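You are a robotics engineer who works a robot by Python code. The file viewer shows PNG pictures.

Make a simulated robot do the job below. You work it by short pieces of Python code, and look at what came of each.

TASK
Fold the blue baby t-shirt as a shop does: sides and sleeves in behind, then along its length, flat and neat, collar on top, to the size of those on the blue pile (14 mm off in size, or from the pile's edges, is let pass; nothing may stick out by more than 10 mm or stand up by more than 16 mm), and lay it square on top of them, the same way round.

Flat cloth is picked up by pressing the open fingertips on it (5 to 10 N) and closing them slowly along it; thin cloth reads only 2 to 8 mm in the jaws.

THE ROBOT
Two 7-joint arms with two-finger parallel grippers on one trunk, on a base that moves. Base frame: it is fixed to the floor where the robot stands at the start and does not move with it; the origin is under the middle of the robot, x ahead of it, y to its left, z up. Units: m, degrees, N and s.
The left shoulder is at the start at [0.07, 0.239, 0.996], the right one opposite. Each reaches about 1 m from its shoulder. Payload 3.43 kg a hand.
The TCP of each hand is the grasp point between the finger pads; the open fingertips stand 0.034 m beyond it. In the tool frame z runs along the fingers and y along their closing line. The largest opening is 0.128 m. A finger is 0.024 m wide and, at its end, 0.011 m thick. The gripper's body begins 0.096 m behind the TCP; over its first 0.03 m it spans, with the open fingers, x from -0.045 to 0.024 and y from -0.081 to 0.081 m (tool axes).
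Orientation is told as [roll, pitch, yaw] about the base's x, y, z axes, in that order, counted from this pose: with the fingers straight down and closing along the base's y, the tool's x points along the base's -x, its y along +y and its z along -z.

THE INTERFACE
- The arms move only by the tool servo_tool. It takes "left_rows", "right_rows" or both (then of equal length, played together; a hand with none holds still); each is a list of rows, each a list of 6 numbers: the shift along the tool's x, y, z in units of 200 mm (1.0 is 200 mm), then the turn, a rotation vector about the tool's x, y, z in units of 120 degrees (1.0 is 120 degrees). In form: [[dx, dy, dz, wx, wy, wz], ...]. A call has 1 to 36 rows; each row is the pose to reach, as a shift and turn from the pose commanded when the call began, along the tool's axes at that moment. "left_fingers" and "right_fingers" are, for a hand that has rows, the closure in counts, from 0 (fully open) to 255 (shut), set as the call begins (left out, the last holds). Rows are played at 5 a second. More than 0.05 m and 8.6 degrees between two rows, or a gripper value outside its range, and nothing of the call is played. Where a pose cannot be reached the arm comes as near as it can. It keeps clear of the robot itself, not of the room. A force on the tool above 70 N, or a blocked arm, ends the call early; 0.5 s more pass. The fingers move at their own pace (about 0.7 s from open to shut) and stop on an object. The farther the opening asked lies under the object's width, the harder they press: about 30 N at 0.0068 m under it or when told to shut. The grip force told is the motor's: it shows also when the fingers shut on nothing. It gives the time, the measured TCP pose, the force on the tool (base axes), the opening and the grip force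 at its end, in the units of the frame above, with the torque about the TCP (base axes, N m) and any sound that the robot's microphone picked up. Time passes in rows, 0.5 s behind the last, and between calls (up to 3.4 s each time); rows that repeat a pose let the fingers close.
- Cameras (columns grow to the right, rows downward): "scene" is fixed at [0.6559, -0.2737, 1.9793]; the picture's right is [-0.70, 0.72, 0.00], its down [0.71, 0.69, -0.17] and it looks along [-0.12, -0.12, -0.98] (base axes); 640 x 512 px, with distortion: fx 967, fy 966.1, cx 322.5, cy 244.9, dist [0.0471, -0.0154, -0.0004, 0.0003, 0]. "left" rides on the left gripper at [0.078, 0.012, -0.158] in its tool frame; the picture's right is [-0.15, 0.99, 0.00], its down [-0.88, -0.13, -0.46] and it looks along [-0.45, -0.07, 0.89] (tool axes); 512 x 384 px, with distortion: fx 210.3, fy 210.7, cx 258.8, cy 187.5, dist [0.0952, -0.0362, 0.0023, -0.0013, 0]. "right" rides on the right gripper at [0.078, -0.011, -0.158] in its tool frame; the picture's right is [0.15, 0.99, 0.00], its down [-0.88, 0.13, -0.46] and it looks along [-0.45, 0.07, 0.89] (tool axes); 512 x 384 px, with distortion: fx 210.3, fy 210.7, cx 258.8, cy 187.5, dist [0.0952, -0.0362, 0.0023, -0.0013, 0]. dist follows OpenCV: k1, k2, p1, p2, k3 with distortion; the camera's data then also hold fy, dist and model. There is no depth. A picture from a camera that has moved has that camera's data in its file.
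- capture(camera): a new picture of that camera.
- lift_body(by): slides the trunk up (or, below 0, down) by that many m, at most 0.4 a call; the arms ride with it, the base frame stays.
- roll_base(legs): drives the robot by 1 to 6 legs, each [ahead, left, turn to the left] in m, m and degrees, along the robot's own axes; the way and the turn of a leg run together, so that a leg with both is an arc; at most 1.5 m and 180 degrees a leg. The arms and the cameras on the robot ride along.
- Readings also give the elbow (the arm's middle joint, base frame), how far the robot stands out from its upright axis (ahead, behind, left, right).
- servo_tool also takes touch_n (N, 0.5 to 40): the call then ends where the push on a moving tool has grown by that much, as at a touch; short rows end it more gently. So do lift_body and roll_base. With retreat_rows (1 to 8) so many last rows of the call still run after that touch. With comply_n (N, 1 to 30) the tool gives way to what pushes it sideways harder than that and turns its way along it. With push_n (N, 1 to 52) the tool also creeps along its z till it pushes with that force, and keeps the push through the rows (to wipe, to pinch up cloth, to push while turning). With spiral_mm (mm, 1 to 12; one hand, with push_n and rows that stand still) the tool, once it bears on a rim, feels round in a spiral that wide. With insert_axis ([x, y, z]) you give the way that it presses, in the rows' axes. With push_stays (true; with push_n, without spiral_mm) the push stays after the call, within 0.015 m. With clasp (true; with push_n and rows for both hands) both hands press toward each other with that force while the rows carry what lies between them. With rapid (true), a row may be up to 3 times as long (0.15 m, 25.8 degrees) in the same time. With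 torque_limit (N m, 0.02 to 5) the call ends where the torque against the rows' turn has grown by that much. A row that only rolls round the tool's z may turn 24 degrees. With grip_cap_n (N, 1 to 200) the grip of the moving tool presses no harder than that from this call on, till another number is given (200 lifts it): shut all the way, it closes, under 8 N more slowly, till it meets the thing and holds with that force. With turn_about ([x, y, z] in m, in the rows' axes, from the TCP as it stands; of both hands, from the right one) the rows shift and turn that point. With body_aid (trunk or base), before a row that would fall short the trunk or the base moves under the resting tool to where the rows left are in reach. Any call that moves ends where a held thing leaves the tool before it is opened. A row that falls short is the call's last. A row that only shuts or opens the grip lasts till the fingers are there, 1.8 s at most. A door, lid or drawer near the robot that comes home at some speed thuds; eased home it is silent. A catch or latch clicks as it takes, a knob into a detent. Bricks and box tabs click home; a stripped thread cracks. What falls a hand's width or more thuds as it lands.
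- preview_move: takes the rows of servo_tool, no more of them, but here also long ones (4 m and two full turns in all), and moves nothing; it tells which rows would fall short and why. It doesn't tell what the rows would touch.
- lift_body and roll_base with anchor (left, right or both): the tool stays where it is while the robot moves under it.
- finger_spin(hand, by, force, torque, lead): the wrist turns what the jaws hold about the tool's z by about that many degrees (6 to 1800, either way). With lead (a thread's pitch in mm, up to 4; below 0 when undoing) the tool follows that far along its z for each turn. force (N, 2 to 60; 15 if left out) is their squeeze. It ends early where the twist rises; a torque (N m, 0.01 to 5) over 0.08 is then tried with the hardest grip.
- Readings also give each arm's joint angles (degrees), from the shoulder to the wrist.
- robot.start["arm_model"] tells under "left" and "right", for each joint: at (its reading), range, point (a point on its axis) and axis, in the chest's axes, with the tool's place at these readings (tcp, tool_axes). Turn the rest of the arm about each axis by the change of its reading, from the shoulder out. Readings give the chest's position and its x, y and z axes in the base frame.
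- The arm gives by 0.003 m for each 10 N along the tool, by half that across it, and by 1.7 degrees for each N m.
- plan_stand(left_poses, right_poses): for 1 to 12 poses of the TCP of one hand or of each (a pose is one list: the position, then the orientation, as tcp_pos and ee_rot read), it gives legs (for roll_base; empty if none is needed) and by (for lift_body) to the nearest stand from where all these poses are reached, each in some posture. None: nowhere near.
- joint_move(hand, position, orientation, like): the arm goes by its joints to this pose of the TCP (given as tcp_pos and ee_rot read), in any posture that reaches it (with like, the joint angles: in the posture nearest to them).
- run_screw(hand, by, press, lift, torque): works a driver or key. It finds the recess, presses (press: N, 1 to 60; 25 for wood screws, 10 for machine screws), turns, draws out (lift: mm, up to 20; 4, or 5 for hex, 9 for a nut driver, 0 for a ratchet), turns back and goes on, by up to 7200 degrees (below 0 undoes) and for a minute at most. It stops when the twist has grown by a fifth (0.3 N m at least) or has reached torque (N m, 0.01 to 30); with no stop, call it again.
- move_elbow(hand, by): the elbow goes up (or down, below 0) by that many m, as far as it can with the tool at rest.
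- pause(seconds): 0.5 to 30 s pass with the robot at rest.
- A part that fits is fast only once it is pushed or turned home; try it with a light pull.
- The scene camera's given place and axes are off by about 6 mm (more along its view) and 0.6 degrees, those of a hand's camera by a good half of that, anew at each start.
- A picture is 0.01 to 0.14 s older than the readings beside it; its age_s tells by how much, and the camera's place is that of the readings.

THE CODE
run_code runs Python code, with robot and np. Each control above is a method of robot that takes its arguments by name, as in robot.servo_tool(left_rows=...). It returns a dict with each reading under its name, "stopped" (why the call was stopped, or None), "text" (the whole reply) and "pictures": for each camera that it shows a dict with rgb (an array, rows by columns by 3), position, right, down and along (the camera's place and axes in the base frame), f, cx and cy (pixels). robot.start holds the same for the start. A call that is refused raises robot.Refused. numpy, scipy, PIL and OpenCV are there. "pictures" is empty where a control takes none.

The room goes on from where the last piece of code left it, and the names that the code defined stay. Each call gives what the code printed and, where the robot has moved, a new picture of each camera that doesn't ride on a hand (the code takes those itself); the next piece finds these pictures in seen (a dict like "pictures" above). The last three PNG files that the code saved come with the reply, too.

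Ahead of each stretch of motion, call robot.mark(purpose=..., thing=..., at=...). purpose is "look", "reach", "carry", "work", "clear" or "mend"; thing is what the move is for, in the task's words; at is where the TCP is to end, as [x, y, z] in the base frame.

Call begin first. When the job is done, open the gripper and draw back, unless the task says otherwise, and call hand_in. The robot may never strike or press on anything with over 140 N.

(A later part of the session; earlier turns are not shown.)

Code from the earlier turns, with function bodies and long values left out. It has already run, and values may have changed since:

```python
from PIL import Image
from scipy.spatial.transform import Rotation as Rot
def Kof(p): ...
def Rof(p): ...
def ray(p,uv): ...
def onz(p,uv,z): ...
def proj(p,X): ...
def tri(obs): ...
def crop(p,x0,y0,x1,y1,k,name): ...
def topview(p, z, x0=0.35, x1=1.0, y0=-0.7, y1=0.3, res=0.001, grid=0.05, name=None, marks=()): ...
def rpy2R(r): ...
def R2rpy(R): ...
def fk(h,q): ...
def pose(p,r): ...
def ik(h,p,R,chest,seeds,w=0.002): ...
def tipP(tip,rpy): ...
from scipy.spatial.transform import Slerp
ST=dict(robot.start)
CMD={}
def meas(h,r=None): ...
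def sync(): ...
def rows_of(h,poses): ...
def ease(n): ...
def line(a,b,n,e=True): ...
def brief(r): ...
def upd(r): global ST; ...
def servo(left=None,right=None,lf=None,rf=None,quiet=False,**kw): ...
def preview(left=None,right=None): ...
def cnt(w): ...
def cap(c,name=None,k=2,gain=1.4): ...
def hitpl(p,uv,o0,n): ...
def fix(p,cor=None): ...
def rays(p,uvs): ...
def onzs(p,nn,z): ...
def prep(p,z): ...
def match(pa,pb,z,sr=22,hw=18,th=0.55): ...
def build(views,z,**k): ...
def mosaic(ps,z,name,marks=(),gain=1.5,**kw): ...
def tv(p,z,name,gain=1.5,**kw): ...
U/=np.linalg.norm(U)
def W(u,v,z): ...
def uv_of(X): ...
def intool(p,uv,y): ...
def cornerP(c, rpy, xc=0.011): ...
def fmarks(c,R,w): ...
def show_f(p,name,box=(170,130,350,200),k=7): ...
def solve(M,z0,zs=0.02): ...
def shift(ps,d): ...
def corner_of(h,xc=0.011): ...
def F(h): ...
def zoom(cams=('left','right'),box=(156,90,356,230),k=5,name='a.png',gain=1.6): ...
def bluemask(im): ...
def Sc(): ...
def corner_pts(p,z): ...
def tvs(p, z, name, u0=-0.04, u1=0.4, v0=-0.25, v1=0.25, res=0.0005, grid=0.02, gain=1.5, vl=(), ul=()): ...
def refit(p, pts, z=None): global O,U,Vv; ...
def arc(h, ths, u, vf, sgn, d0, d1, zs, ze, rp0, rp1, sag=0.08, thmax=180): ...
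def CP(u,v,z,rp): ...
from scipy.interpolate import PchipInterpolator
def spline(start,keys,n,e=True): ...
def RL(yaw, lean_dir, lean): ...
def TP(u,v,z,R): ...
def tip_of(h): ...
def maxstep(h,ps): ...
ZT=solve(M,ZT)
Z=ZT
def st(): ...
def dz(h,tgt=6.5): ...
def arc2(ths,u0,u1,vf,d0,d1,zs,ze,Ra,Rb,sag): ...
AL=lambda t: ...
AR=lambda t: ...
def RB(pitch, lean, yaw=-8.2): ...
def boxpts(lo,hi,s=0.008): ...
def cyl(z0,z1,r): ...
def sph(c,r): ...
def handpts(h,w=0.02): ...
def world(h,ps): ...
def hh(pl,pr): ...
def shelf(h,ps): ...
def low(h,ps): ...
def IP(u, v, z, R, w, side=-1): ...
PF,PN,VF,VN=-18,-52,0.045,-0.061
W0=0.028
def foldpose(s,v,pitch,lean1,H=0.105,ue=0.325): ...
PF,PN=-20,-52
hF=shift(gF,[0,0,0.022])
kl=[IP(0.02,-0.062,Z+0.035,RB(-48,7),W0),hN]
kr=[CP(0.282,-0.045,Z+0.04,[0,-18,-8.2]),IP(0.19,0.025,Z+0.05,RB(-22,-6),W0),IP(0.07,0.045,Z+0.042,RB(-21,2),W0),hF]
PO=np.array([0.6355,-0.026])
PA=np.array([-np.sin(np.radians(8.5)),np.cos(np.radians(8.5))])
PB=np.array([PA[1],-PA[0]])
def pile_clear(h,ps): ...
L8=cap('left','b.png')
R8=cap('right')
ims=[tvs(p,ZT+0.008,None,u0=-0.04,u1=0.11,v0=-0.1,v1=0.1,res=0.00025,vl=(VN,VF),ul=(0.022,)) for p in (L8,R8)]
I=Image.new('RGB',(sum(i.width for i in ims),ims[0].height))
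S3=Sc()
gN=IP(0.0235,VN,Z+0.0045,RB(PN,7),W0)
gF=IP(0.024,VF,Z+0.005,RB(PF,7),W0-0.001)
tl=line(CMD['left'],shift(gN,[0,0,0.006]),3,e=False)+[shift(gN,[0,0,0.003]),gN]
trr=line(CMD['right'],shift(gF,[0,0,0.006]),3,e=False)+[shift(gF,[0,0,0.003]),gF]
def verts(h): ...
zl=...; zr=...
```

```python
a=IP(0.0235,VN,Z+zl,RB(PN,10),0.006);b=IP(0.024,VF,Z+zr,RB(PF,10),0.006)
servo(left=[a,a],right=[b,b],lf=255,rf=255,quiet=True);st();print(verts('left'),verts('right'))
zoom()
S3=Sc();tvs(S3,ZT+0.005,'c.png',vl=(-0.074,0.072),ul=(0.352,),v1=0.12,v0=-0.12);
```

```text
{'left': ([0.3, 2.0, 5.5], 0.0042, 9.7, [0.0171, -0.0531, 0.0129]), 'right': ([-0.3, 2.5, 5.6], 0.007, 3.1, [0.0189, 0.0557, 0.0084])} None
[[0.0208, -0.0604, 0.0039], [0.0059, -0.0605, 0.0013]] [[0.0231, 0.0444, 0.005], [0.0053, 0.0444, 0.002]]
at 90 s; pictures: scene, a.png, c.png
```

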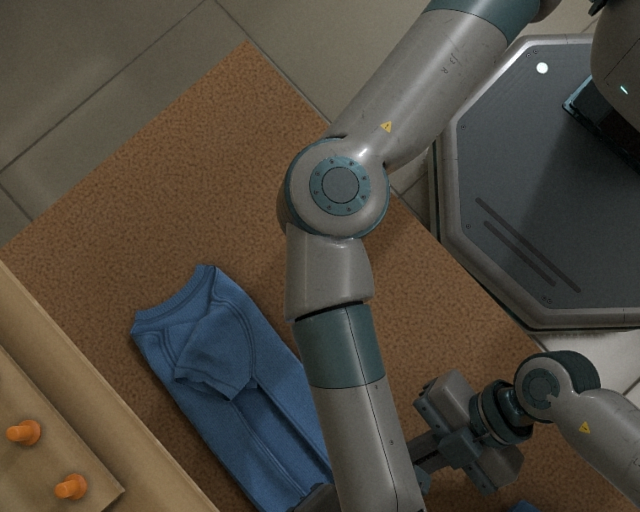

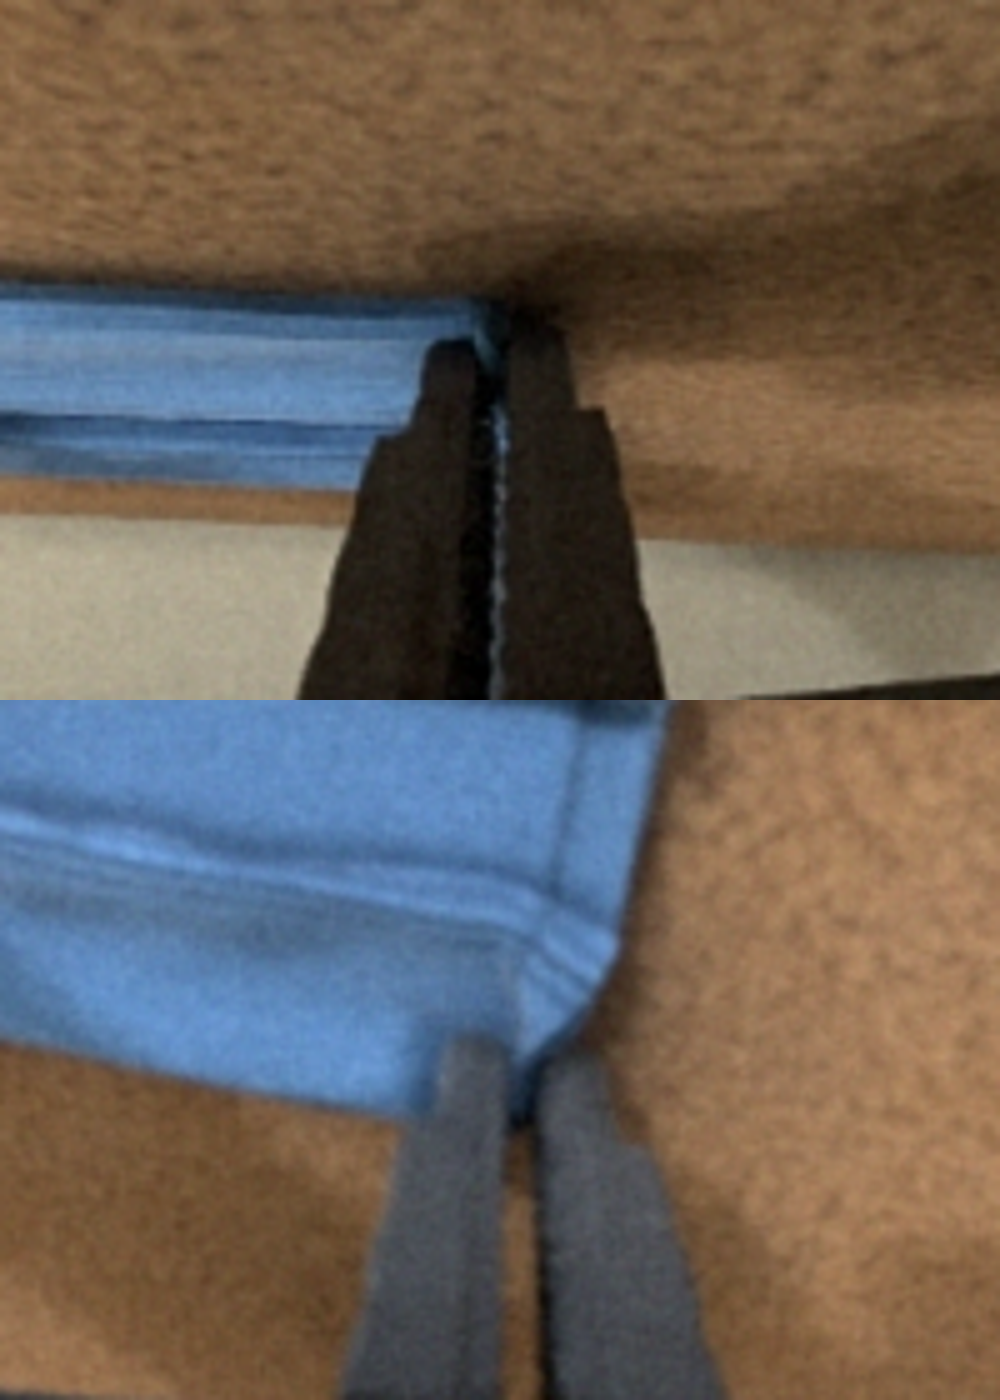

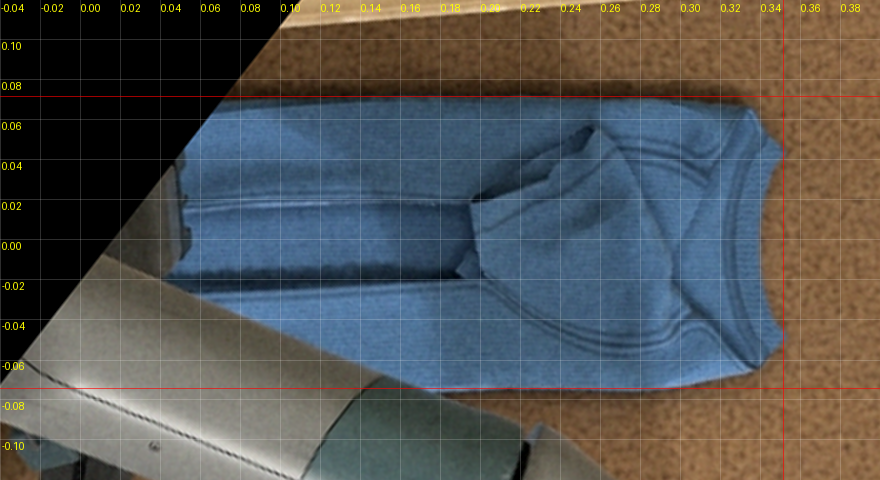

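```python
def FP(u,z,ln,lf_,dv=0.0): return IP(u,VN+dv,Z+z,RB(PN,ln),0.005),IP(u,VF+dv,Z+z,RB(PF,lf_),0.006)
ks=[FP(0.030,0.018,9,8),FP(0.055,0.048,5,0,0.001),FP(0.105,0.092,0,-14,0.002),FP(0.17,0.118,-6,-27,0.003),FP(0.235,0.106,-10,-33,0.004),FP(0.278,0.075,-12,-35,0.005),FP(0.298,0.048,-12,-35,0.005)]
tl=spline(CMD['left'],[k[0] for k in ks],24);trr=spline(CMD['right'],[k[1] for k in ks],24)
def spline2(keysL,keysR,n):
    A=[CMD['left']]+keysL;B=[CMD['right']]+keysR;Pp=np.array([p for p,_ in A]);s=np.r_[0,np.cumsum(np.linalg.norm(np.diff(Pp,axis=0),axis=1)+1e-4)];s/=s[-1];out=[]
    for K in(A,B):
        f=PchipInterpolator(s,np.array([p for p,_ in K]));sl=Slerp(s,Rot.from_matrix([R for _,R in K]));out.append([(f(min(t,1)),sl(min(t,1)).as_matrix()) for t in ease(n)])
    return out
tl,trr=spline2([k[0] for k in ks],[k[1] for k in ks],24)
print(min(hh(a,b) for a,b in zip(tl,trr)),min(shelf('right',b) for b in trr),maxstep('left',tl),maxstep('right',trr))
r=preview(left=tl,right=trr)
if 'every row' in r['text'] and min(shelf('right',b) for b in trr)>0.02:
    robot.mark(purpose='work',thing='fold the blue baby t-shirt along its length',at=list(map(float,FP(0.315,0.025,-12,-35,0.005)[1][0])))
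    servo(left=tl,right=trr,quiet=True);st()
    S3=Sc();tvs(S3,ZT+0.012,'c.png',vl=(-0.074,0.072),ul=(0.178,0.352),v1=0.12,v0=-0.12)
    L9=cap('left','a.png');R9=cap('right','b.png')
```

```text
0.031142521355017886 0.026452428600091504 (np.float64(0.019), np.float64(1.5)) (np.float64(0.02), np.float64(3.6))
every row is in reach
{'left': ([1.1, -0.8, -0.1], 0.0042, 9.0, [0.2976, -0.0483, 0.0561]), 'right': ([0.9, -0.1, 1.8], 0.0035, 28.9, [0.2988, 0.0619, 0.0519])} None
at 98 s; pictures: scene, c.png, a.png, b.png
```

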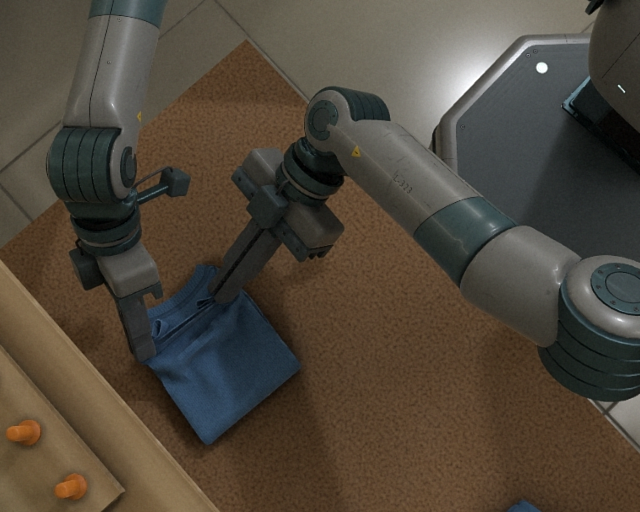

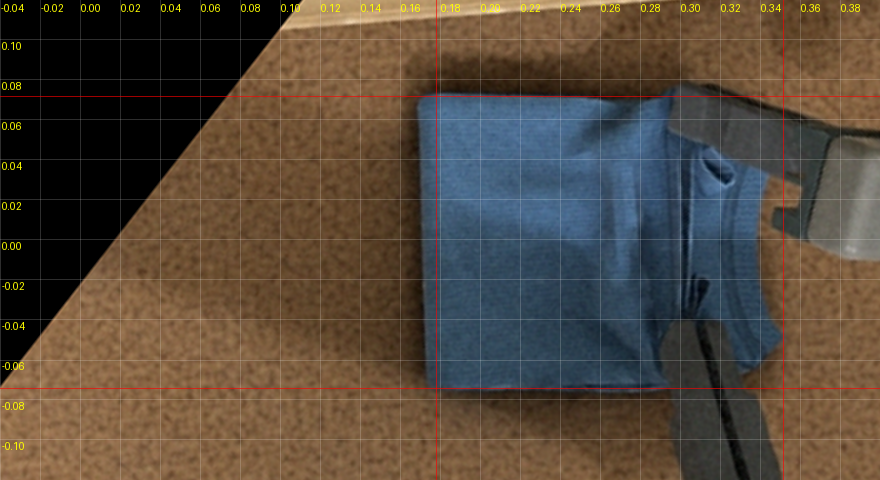

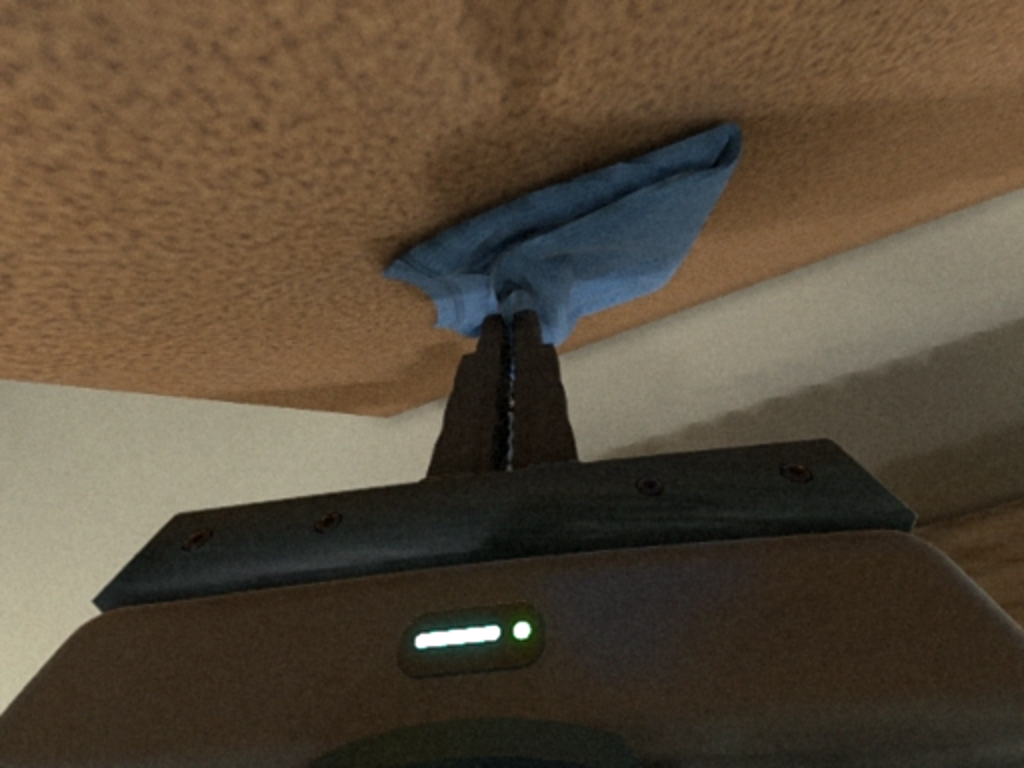

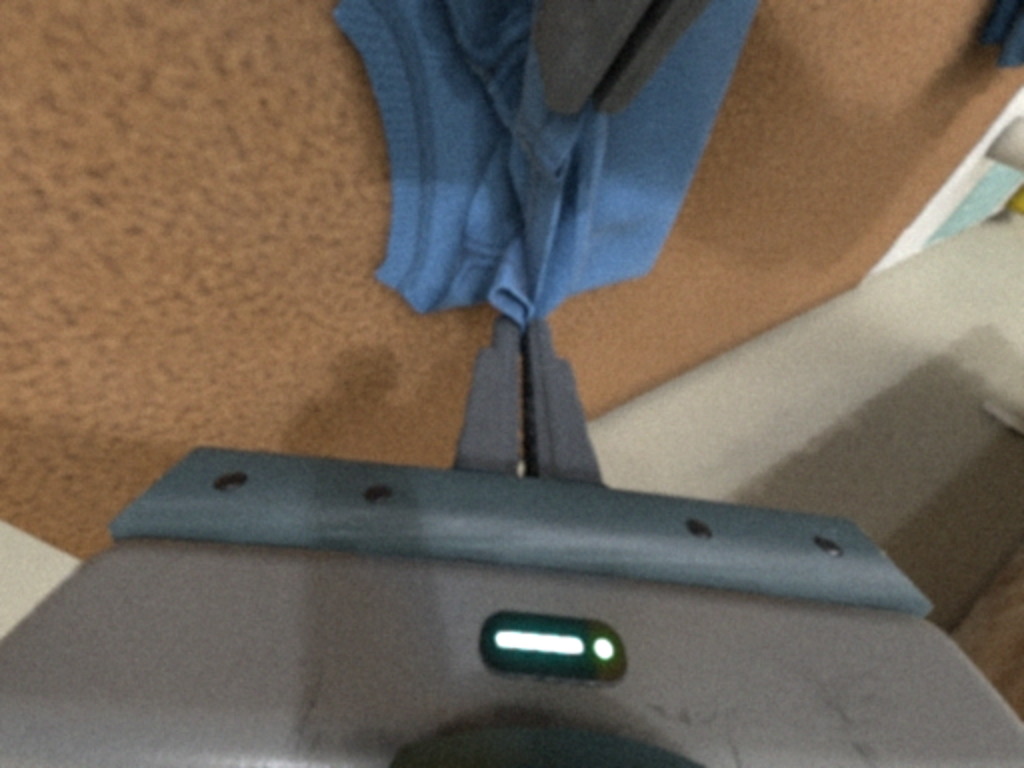

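```python
def FP2(un,uf,zn,zf,ln=-12,lf_=-38,dv=0.005,wl=0.005,wr=0.005): return IP(un,VN+dv,Z+zn,RB(PN,ln),wl),IP(uf,VF+dv,Z+zf,RB(PF,lf_),wr)
ks=[FP2(0.308,0.312,0.036,0.036,-13,-37),FP2(0.314,0.318,0.021,0.020,-14,-40)]
tl,trr=spline2([k[0] for k in ks],[k[1] for k in ks],6)
r=preview(left=tl,right=trr)
if 'every row' in r['text']:
    servo(left=tl,right=trr,quiet=True);st();print(verts('left'),verts('right'))
    S3=Sc();tvs(S3,ZT+0.012,'c.png',vl=(-0.074,0.072),ul=(0.178,0.352),u0=0.14,v1=0.1,v0=-0.1,res=0.0003)
    zoom(box=(136,20,386,200),k=4)
```

```text
every row is in reach
{'left': ([0.8, -1.3, 1.2], 0.0042, 8.7, [0.3134, -0.0484, 0.0296]), 'right': ([0.8, 0.1, 2.4], 0.0035, 29.1, [0.319, 0.0613, 0.0242])} None
[[0.3238, -0.0557, 0.0172], [0.3091, -0.0558, 0.0209]] [[0.3262, 0.05, 0.0129], [0.3151, 0.05, 0.0222]]
at 102 s; pictures: scene, c.png, a.png
```

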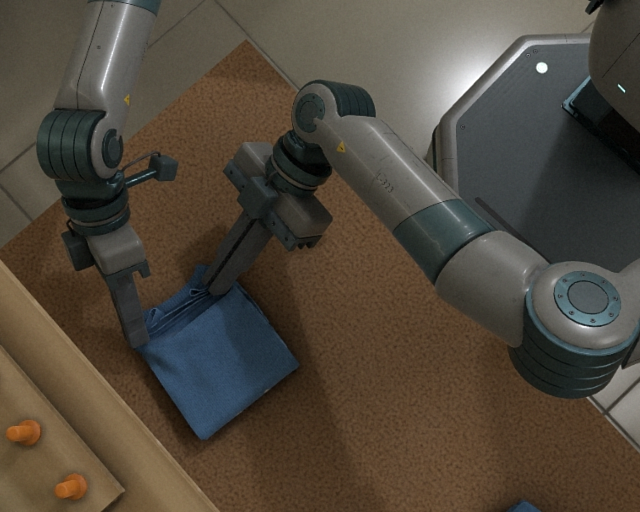

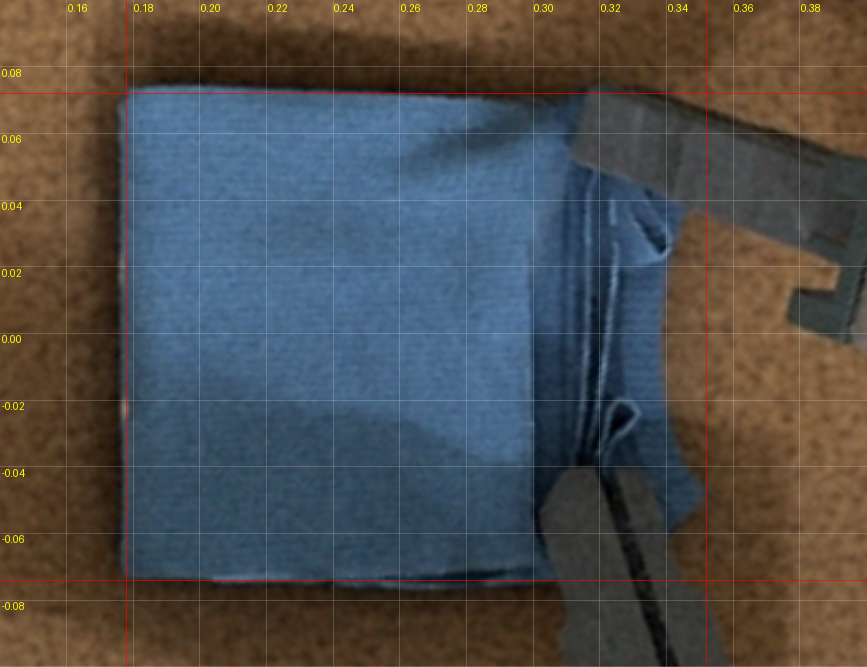

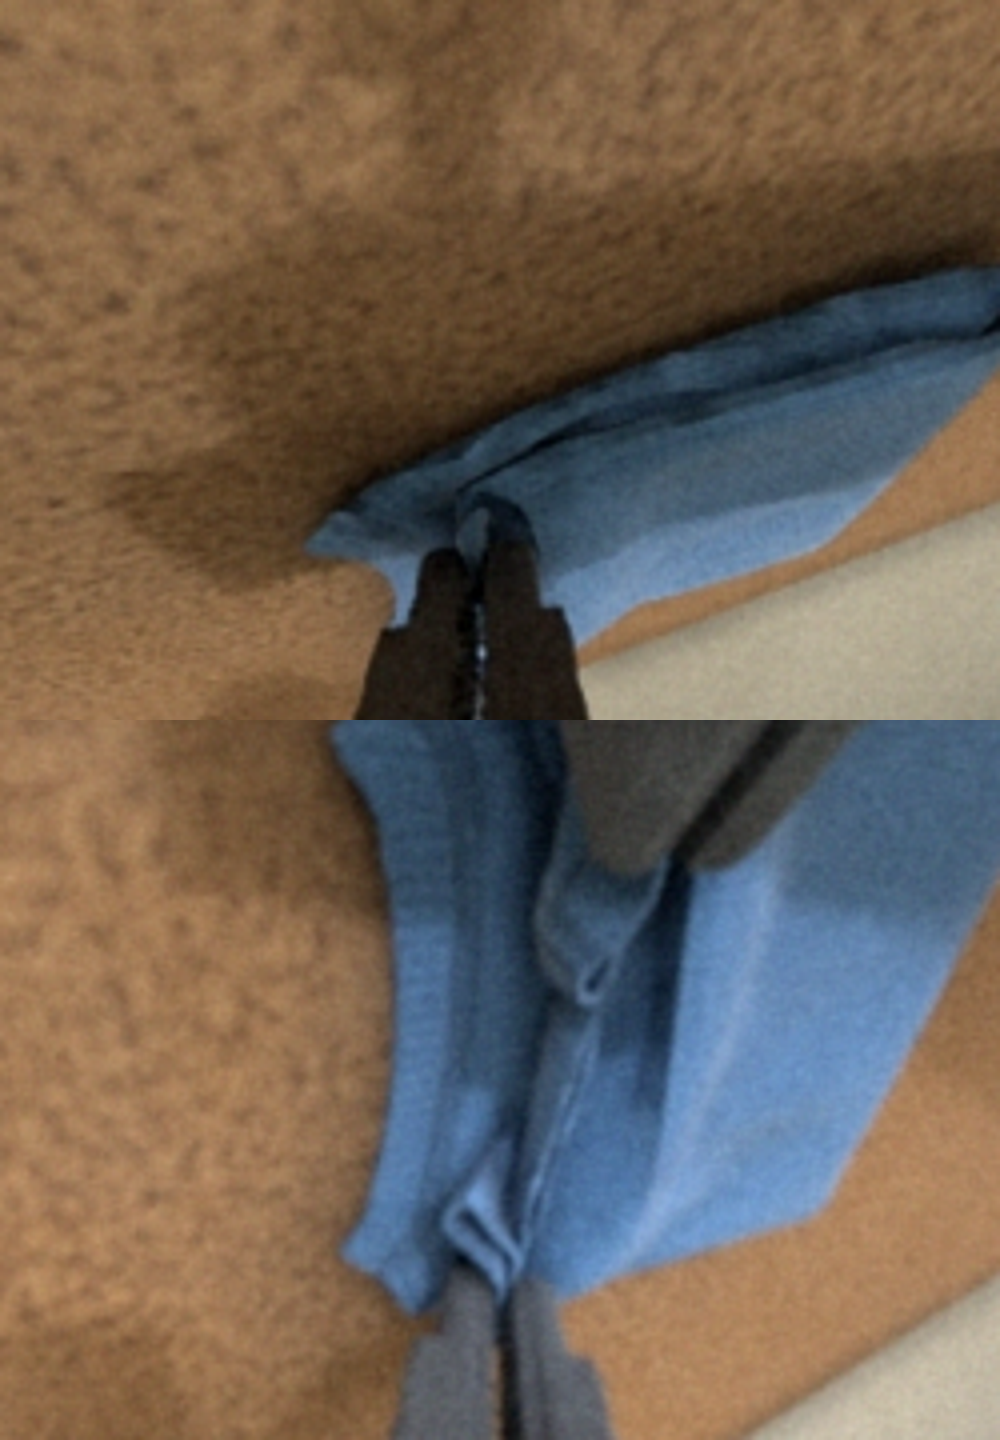

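```python
robot.mark(purpose='clear',thing='hem of the blue baby t-shirt',at=list(map(float,IP(0.332,VF+0.005,Z+0.022,RB(PF,-22),0.017,side=1)[0])))
def OP(un,uf,zn,zf,ln,lf_,wl,wr): return IP(un,VN+0.005,Z+zn,RB(PN,ln),wl,side=1),IP(uf,VF+0.005,Z+zf,RB(PF,lf_),wr,side=1)
ks=[OP(0.311,0.316,0.022,0.025,-12,-32,0.019,0.017),OP(0.319,0.323,0.0205,0.023,-10,-25,0.019,0.017),OP(0.328,0.332,0.0195,0.021,-9,-22,0.019,0.017)]
tl,trr=spline2([k[0] for k in ks],[k[1] for k in ks],6)
print(maxstep('right',trr),min(hh(a,b) for a,b in zip(tl,trr)))
r=preview(left=tl,right=trr)
if 'every row' in r['text']:
    servo(left=tl,right=trr,lf=cnt(0.019),rf=cnt(0.017),quiet=True);st();print(verts('left'),verts('right'))
    S3=Sc();tvs(S3,ZT+0.012,'c.png',vl=(-0.074,0.072),ul=(0.178,0.352),u0=0.14,v1=0.1,v0=-0.1,res=0.0003)
    zoom(box=(136,20,386,200),k=4)
```

```text
(np.float64(0.004), np.float64(4.7)) 0.03173418976896777
every row is in reach
{'left': ([1.0, -0.2, -0.2], 0.0192, 0.0, [0.3381, -0.0485, 0.0259]), 'right': ([0.9, 0.2, 1.4], 0.0164, 0.1, [0.3418, 0.0616, 0.0212])} None
[[0.357, -0.0559, 0.0133], [0.3272, -0.0559, 0.0181]] [[0.3581, 0.0504, 0.0102], [0.3327, 0.0502, 0.0204]]
at 104 s; pictures: scene, c.png, a.png
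```

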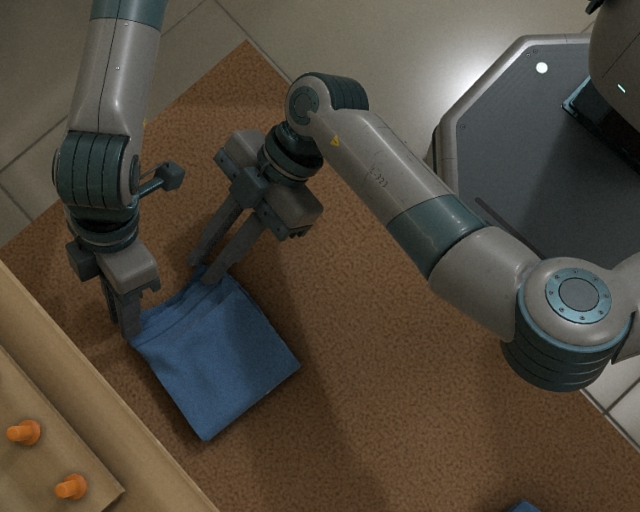

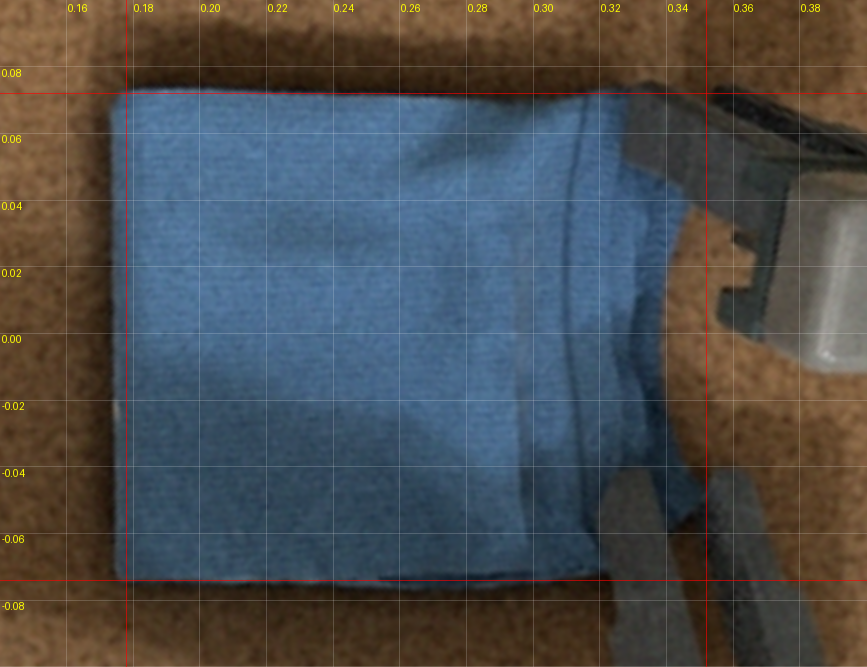

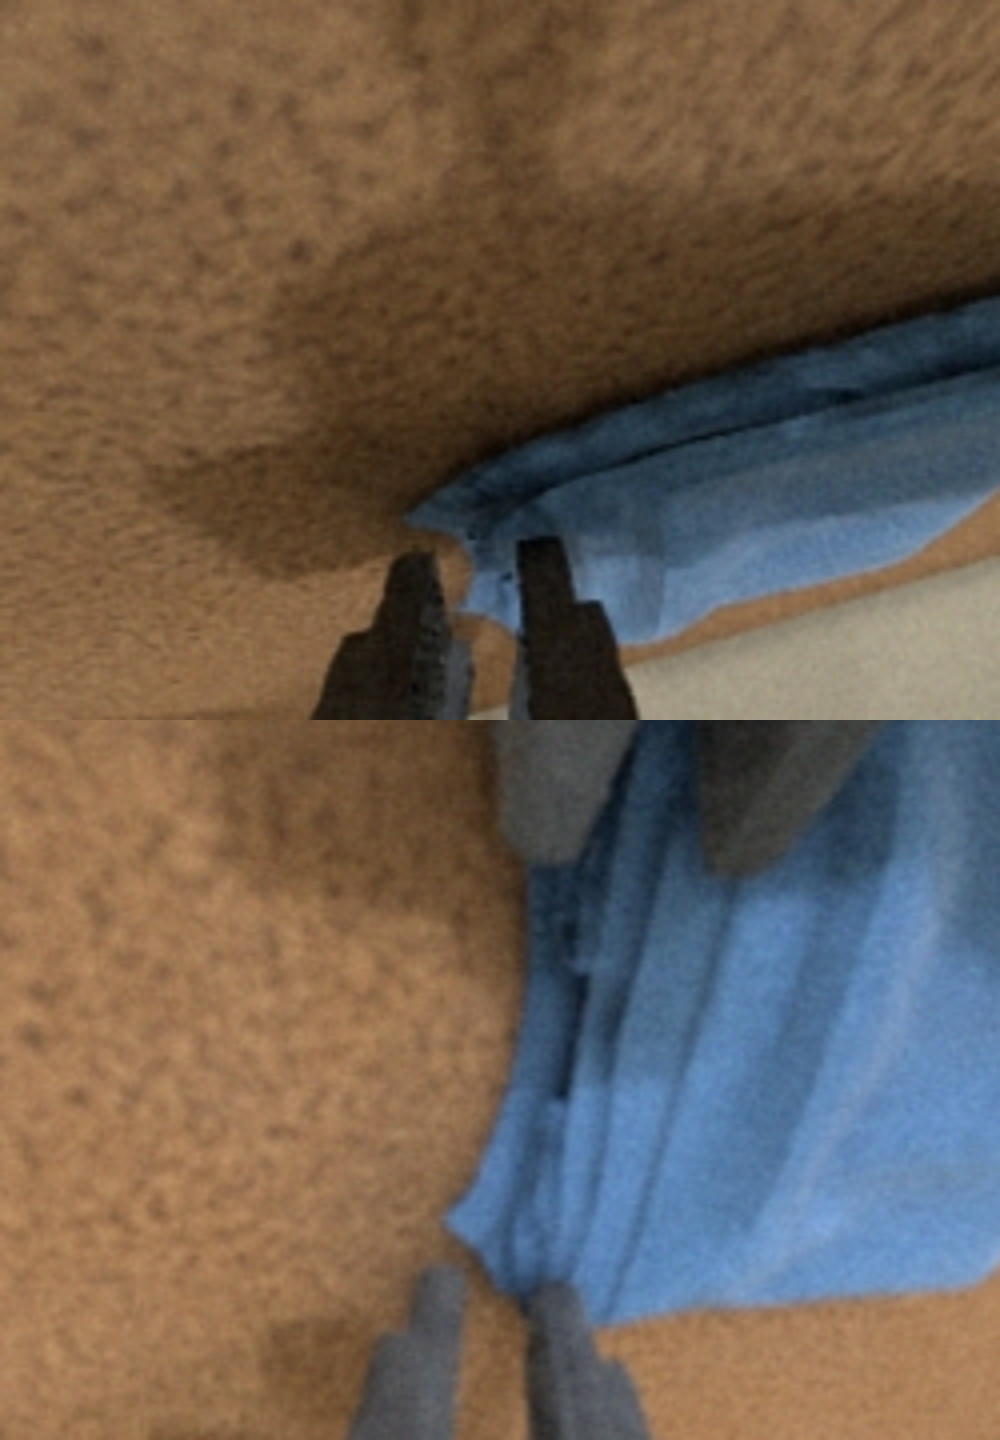

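```python
VN,VF,PF,PN=-0.058,0.047,-19,-51
UF=0.174;BITE=0.030;W0=0.036
gN=IP(UF+BITE,VN,Z+0.009,RB(PN,11),W0);gF=IP(UF+BITE,VF,Z+0.010,RB(PF,11),W0)
hN=shift(gN,[0,0,0.028]);hF=shift(gF,[0,0,0.028])
def pair(c,yaw,ln,lf_,w=0.008,side=-1):
    # c: the point of the held line that lies on the shirt's middle; yaw: heading of the strip
    b=np.array([np.cos(np.radians(yaw)),np.sin(np.radians(yaw)),0]);out=[]
    for v,pt,le in((VN,PN,ln),(VF,PF,lf_)):
        R=RB(pt,le,yaw);cs=[R@np.array([x,side*w/2,0.034]) for x in(-0.012,0.012)];k=min(cs,key=lambda a:a[2])
        out.append((np.array(c)+b*(v+0.0015)-k,R))
    return out
def Pl(a,b,z): return np.r_[PO+a*PA+b*PB,z]
c0=W(UF+BITE,-0.0015,Z+0.009)
lift=[pair(c0+[-0.004,-0.006,0.03],-8,18,16),pair(c0+[-0.03,-0.012,0.10],-6,6,0),pair(c0+[-0.06,0.02,0.17],-3,0,-8),pair([0.635,-0.18,1.03],2,0,-10),pair([0.625,0.0,1.04],7,0,-12),pair(Pl(0.19,0,1.03),8.5,0,-14)]
lay=[pair(Pl(0.17,0,1.0),8.5,-3,-15),pair(Pl(0.11,0,0.965),8.5,-15,-25),pair(Pl(0.06,0,0.915),8.5,-32,-40),pair(Pl(0.03,0,0.872),8.5,-42,-48)]
for a,b in [(hN,hF),(gN,gF)]+lift+lay:print('hh %.3f shelf %.3f pile %.3f %.3f low %.3f'%(hh(a,b),shelf('right',b),pile_clear('left',a),pile_clear('right',b),low('left',a)))
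up=[shift(CMD['left'],[0,0,0.025]),shift(CMD['right'],[0,0,0.025])]
K=[up,(hN,hF),(gN,gF)]+lift+lay
r=preview(left=[k[0] for k in K],right=[k[1] for k in K])
```

```text
hh 0.032 shelf 0.045 pile 0.190 0.235 low 0.073
hh 0.032 shelf 0.052 pile 0.185 0.227 low 0.045
hh 0.032 shelf 0.049 pile 0.200 0.243 low 0.072
hh 0.032 shelf 0.051 pile 0.255 0.312 low 0.151
hh 0.031 shelf 0.070 pile 0.294 0.321 low 0.225
hh 0.032 shelf 0.082 pile 0.210 0.221 low 0.277
hh 0.031 shelf 0.099 pile 0.182 0.178 low 0.287
hh 0.032 shelf 0.124 pile 0.172 0.168 low 0.277
hh 0.031 shelf 0.119 pile 0.141 0.138 low 0.247
hh 0.032 shelf 0.103 pile 0.103 0.100 low 0.210
hh 0.031 shelf 0.105 pile 0.048 0.046 low 0.135
hh 0.032 shelf 0.110 pile 0.003 0.001 low 0.074
right hand would fall short: row 9, 10 (row 9: the arm would meet the robot's body; short by 0.099 m and 1.0 degrees; another posture of the arm reaches the last pose; with body_aid the robot looks for a place from which the rows are in reach)
at 104 s; pictures: scene
```

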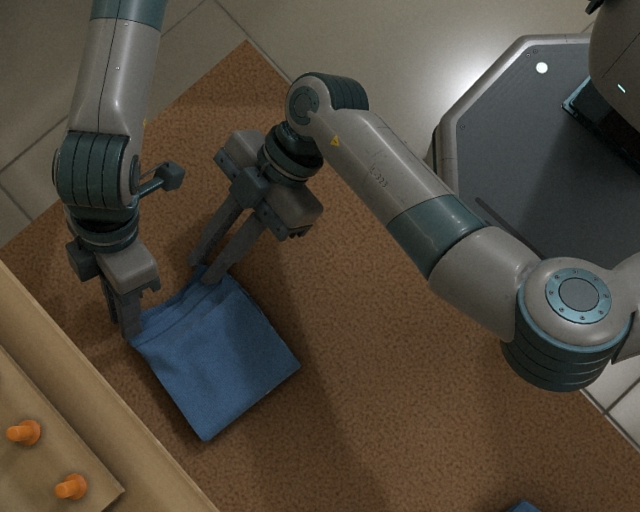

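```python
def sh2(k,d): return [shift(k[0],d),shift(k[1],d)]
K=[up,(hN,hF),(gN,gF)]+lift[:4]+[sh2(k,[0,-0.2,0]) for k in lift[5:]+lay]
r=preview(left=[k[0] for k in K],right=[k[1] for k in K])
```

```text
every row is in reach
at 104 s; pictures: scene
```

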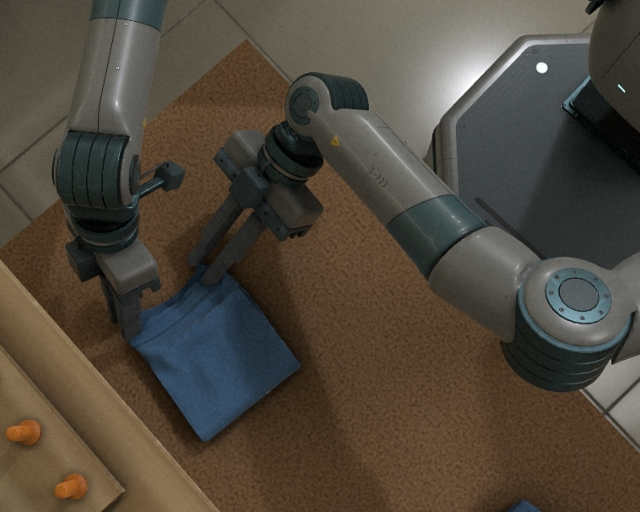

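```python
robot.mark(purpose='reach',thing='folded end of the blue baby t-shirt',at=list(map(float,hF[0])))
mid=(IP(0.29,VN,Z+0.052,RB(PN,-2),W0),IP(0.29,VF,Z+0.052,RB(PF,-9),W0))
up=[shift(CMD['left'],[0,0,0.02]),shift(CMD['right'],[0,0,0.02])]
tl,trr=spline2([up[0],mid[0],hN],[up[1],mid[1],hF],12)
print(maxstep('right',trr),min(hh(a,b) for a,b in zip(tl,trr)),min(shelf('right',b) for b in trr))
servo(left=tl[:2],right=trr[:2],quiet=True) if False else None
servo(left=tl,right=trr,quiet=True);st()
S3=Sc();tvs(S3,ZT+0.012,'c.png',vl=(-0.074,0.072),ul=(0.178,0.352),u0=0.14,v1=0.1,v0=-0.1,res=0.0003)
L10=cap('left','a.png');R10=cap('right','b.png')
```

```text
(np.float64(0.026), np.float64(4.1)) 0.031656571786318574 0.045336424697085036
{'left': ([-0.4, -0.3, 1.2], 0.0192, 0.0, [0.1844, -0.0503, 0.042]), 'right': ([-0.1, -0.5, 0.4], 0.0164, 0.0, [0.1857, 0.0588, 0.038])} None
at 106 s; pictures: scene, c.png, a.png, b.png
```

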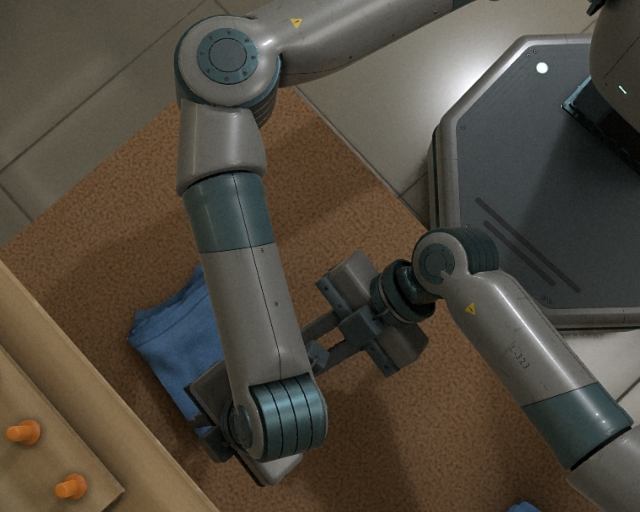

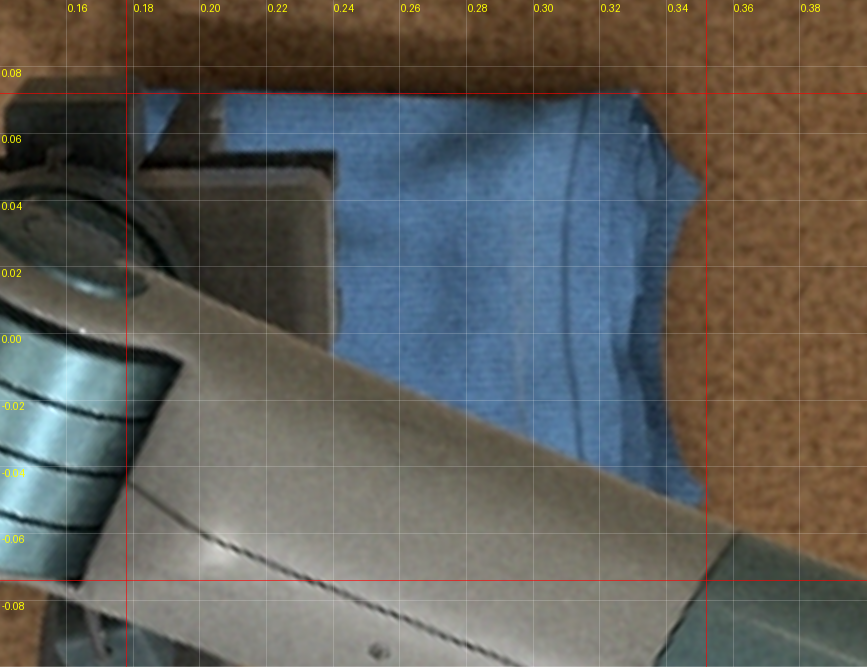

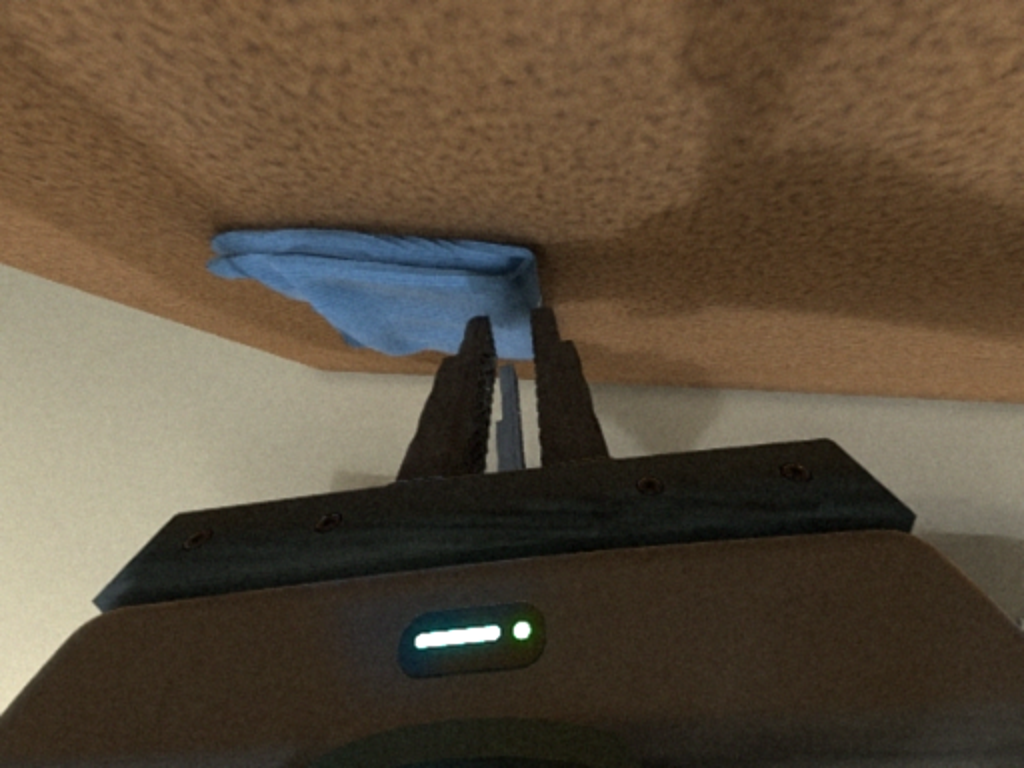

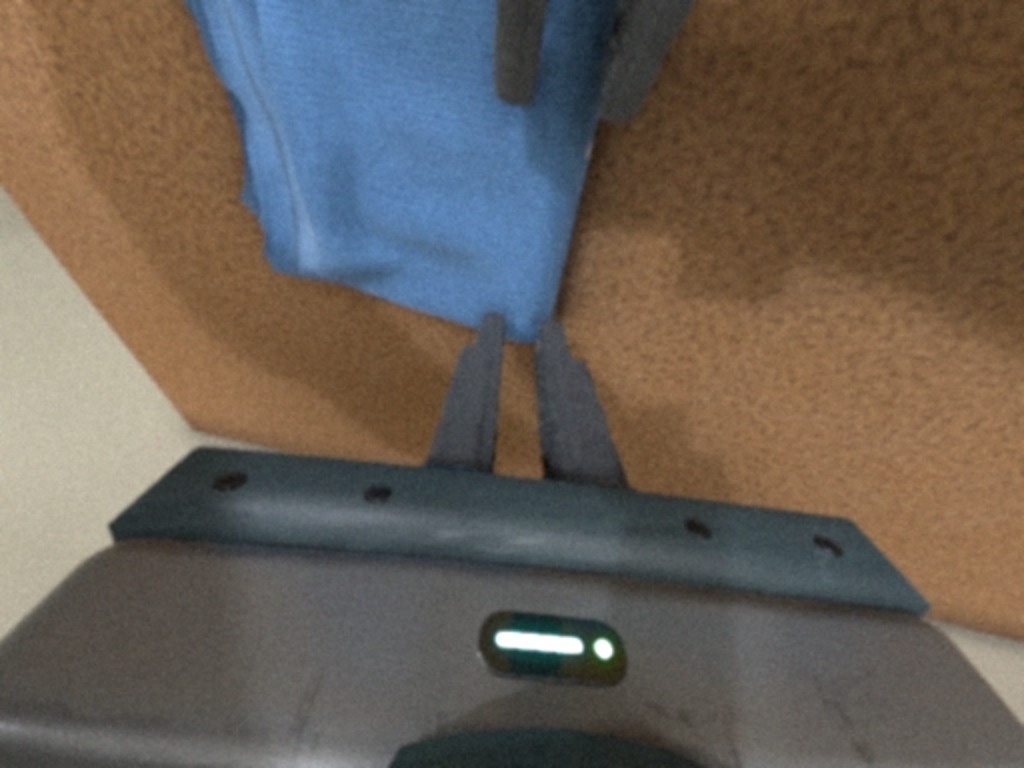

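```python
F0={h:np.array(ST[h+'_ft_force']) for h in('left','right')}
W0=0.038;UI=0.2035
zl,zr=0.0085,0.0095
gN=IP(UI,VN,Z+zl,RB(PN,10.5),W0);gF=IP(UI,VF,Z+zr,RB(PF,10.5),W0)
ds=[0.026,0.021,0.014,0.008,0.004,0.0015,0]
servo(left=[shift(gN,[0,0,d]) for d in ds],right=[shift(gF,[0,0,d]) for d in ds],lf=cnt(W0),rf=cnt(W0),quiet=True);st();print(verts('left'),verts('right'))
zoom()
```

```text
{'left': ([0.3, 0.1, 2.3], 0.0381, 0.5, [0.1824, -0.0501, 0.0147]), 'right': ([-0.5, -0.1, 3.1], 0.0388, 0.2, [0.184, 0.0583, 0.0106])} None
[[0.2028, -0.0577, 0.009], [0.1545, -0.0575, 0.0]] [[0.2038, 0.047, 0.0103], [0.1548, 0.047, 0.0013]]
at 109 s; pictures: scene, a.png
```

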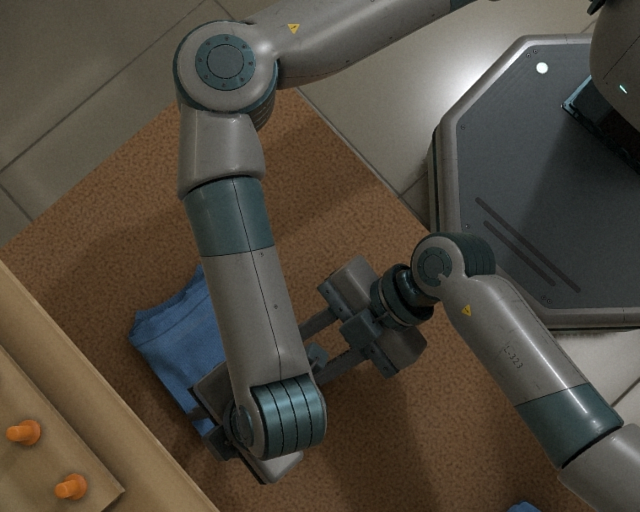

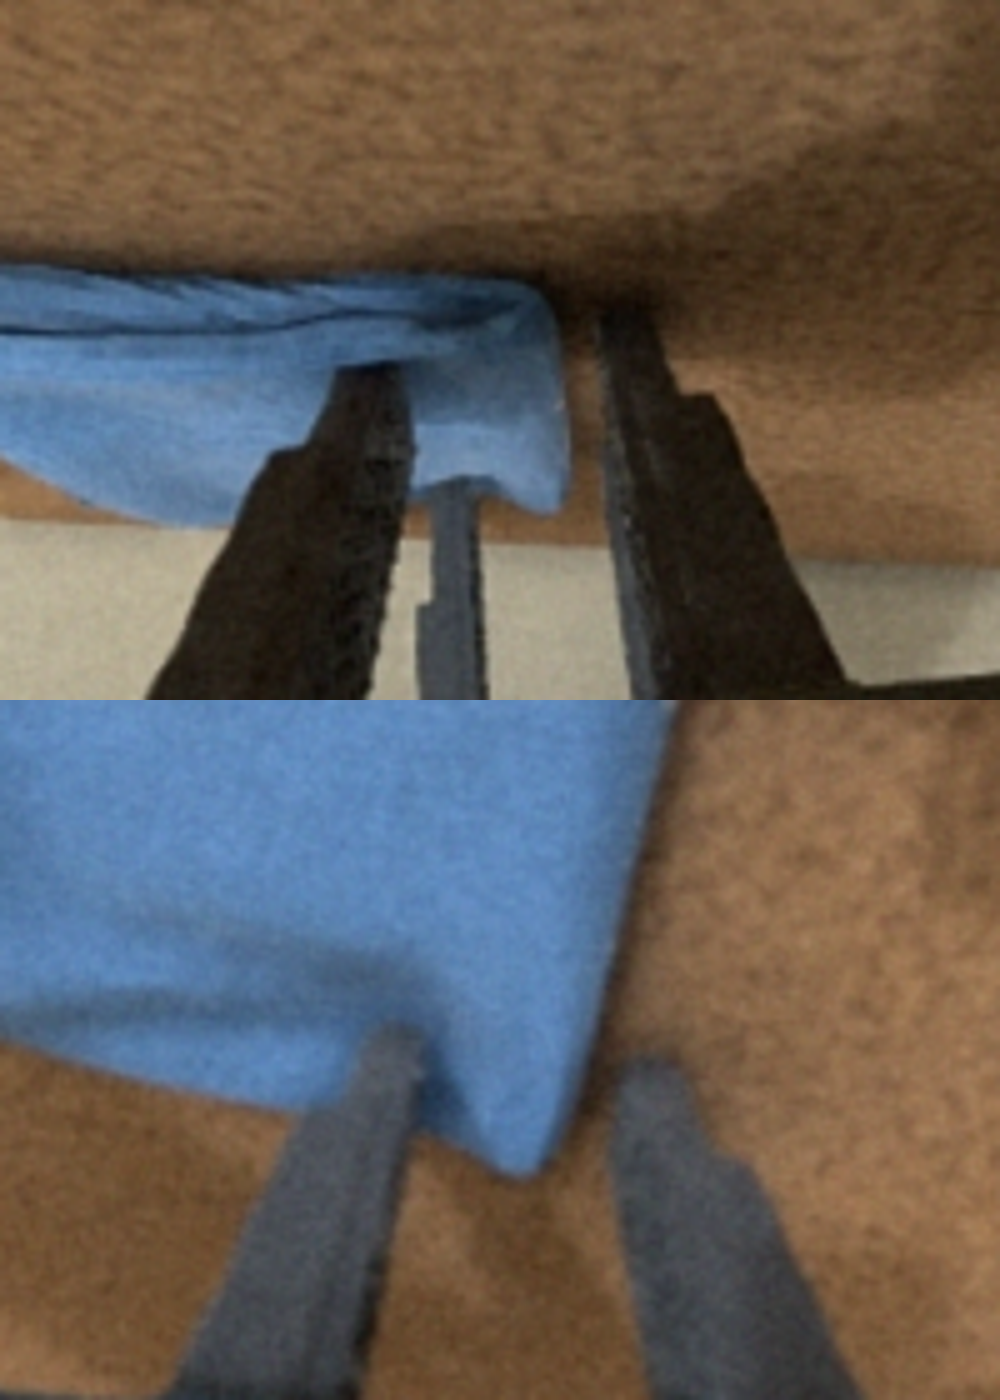

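```python
robot.mark(purpose='work',thing='pinch up the folded end of the blue baby t-shirt',at=list(map(float,CMD['right'][0]+np.r_[U*0.012,-0.001])))
for w,ln in ((0.029,12),(0.021,14.5),(0.015,17)):
    zl+=dz('left',6);zr+=dz('right',6)
    servo(left=[IP(UI,VN,Z+zl,RB(PN,ln),w)],right=[IP(UI,VF,Z+zr,RB(PF,ln),w)],lf=cnt(w),rf=cnt(w),quiet=True);st();print(verts('left'),verts('right'))
zoom()
```

```text
{'left': ([0.7, 3.6, 4.6], 0.0294, 0.6, [0.1852, -0.05, 0.0143]), 'right': ([-0.6, 1.7, 3.7], 0.0287, 0.2, [0.1863, 0.0585, 0.0104])} None
[[0.2015, -0.0575, 0.0081], [0.1619, -0.0576, -0.0001]] [[0.2011, 0.0472, 0.0095], [0.1623, 0.0472, 0.0014]]
{'left': ([-0.1, 3.1, 4.7], 0.0203, 3.3, [0.1891, -0.05, 0.0143]), 'right': ([-0.7, 2.3, 4.0], 0.021, 0.0, [0.1911, 0.0583, 0.0104])} None
[[0.2012, -0.0574, 0.0077], [0.1709, -0.0575, -0.0]] [[0.2023, 0.0469, 0.0092], [0.1713, 0.0469, 0.0013]]
{'left': ([-0.1, 2.0, 2.2], 0.014, 1.8, [0.1915, -0.0499, 0.0152]), 'right': ([-0.7, 1.6, 2.1], 0.0136, 2.8, [0.1931, 0.0582, 0.0112])} stopped in row 1 (left hand): the held thing left the tool; the commanded pose is now the measured one
[[0.2009, -0.0573, 0.0082], [0.177, -0.0574, 0.0009]] [[0.2008, 0.0468, 0.0095], [0.1772, 0.0468, 0.0023]]
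at 113 s; pictures: scene, a.png
```

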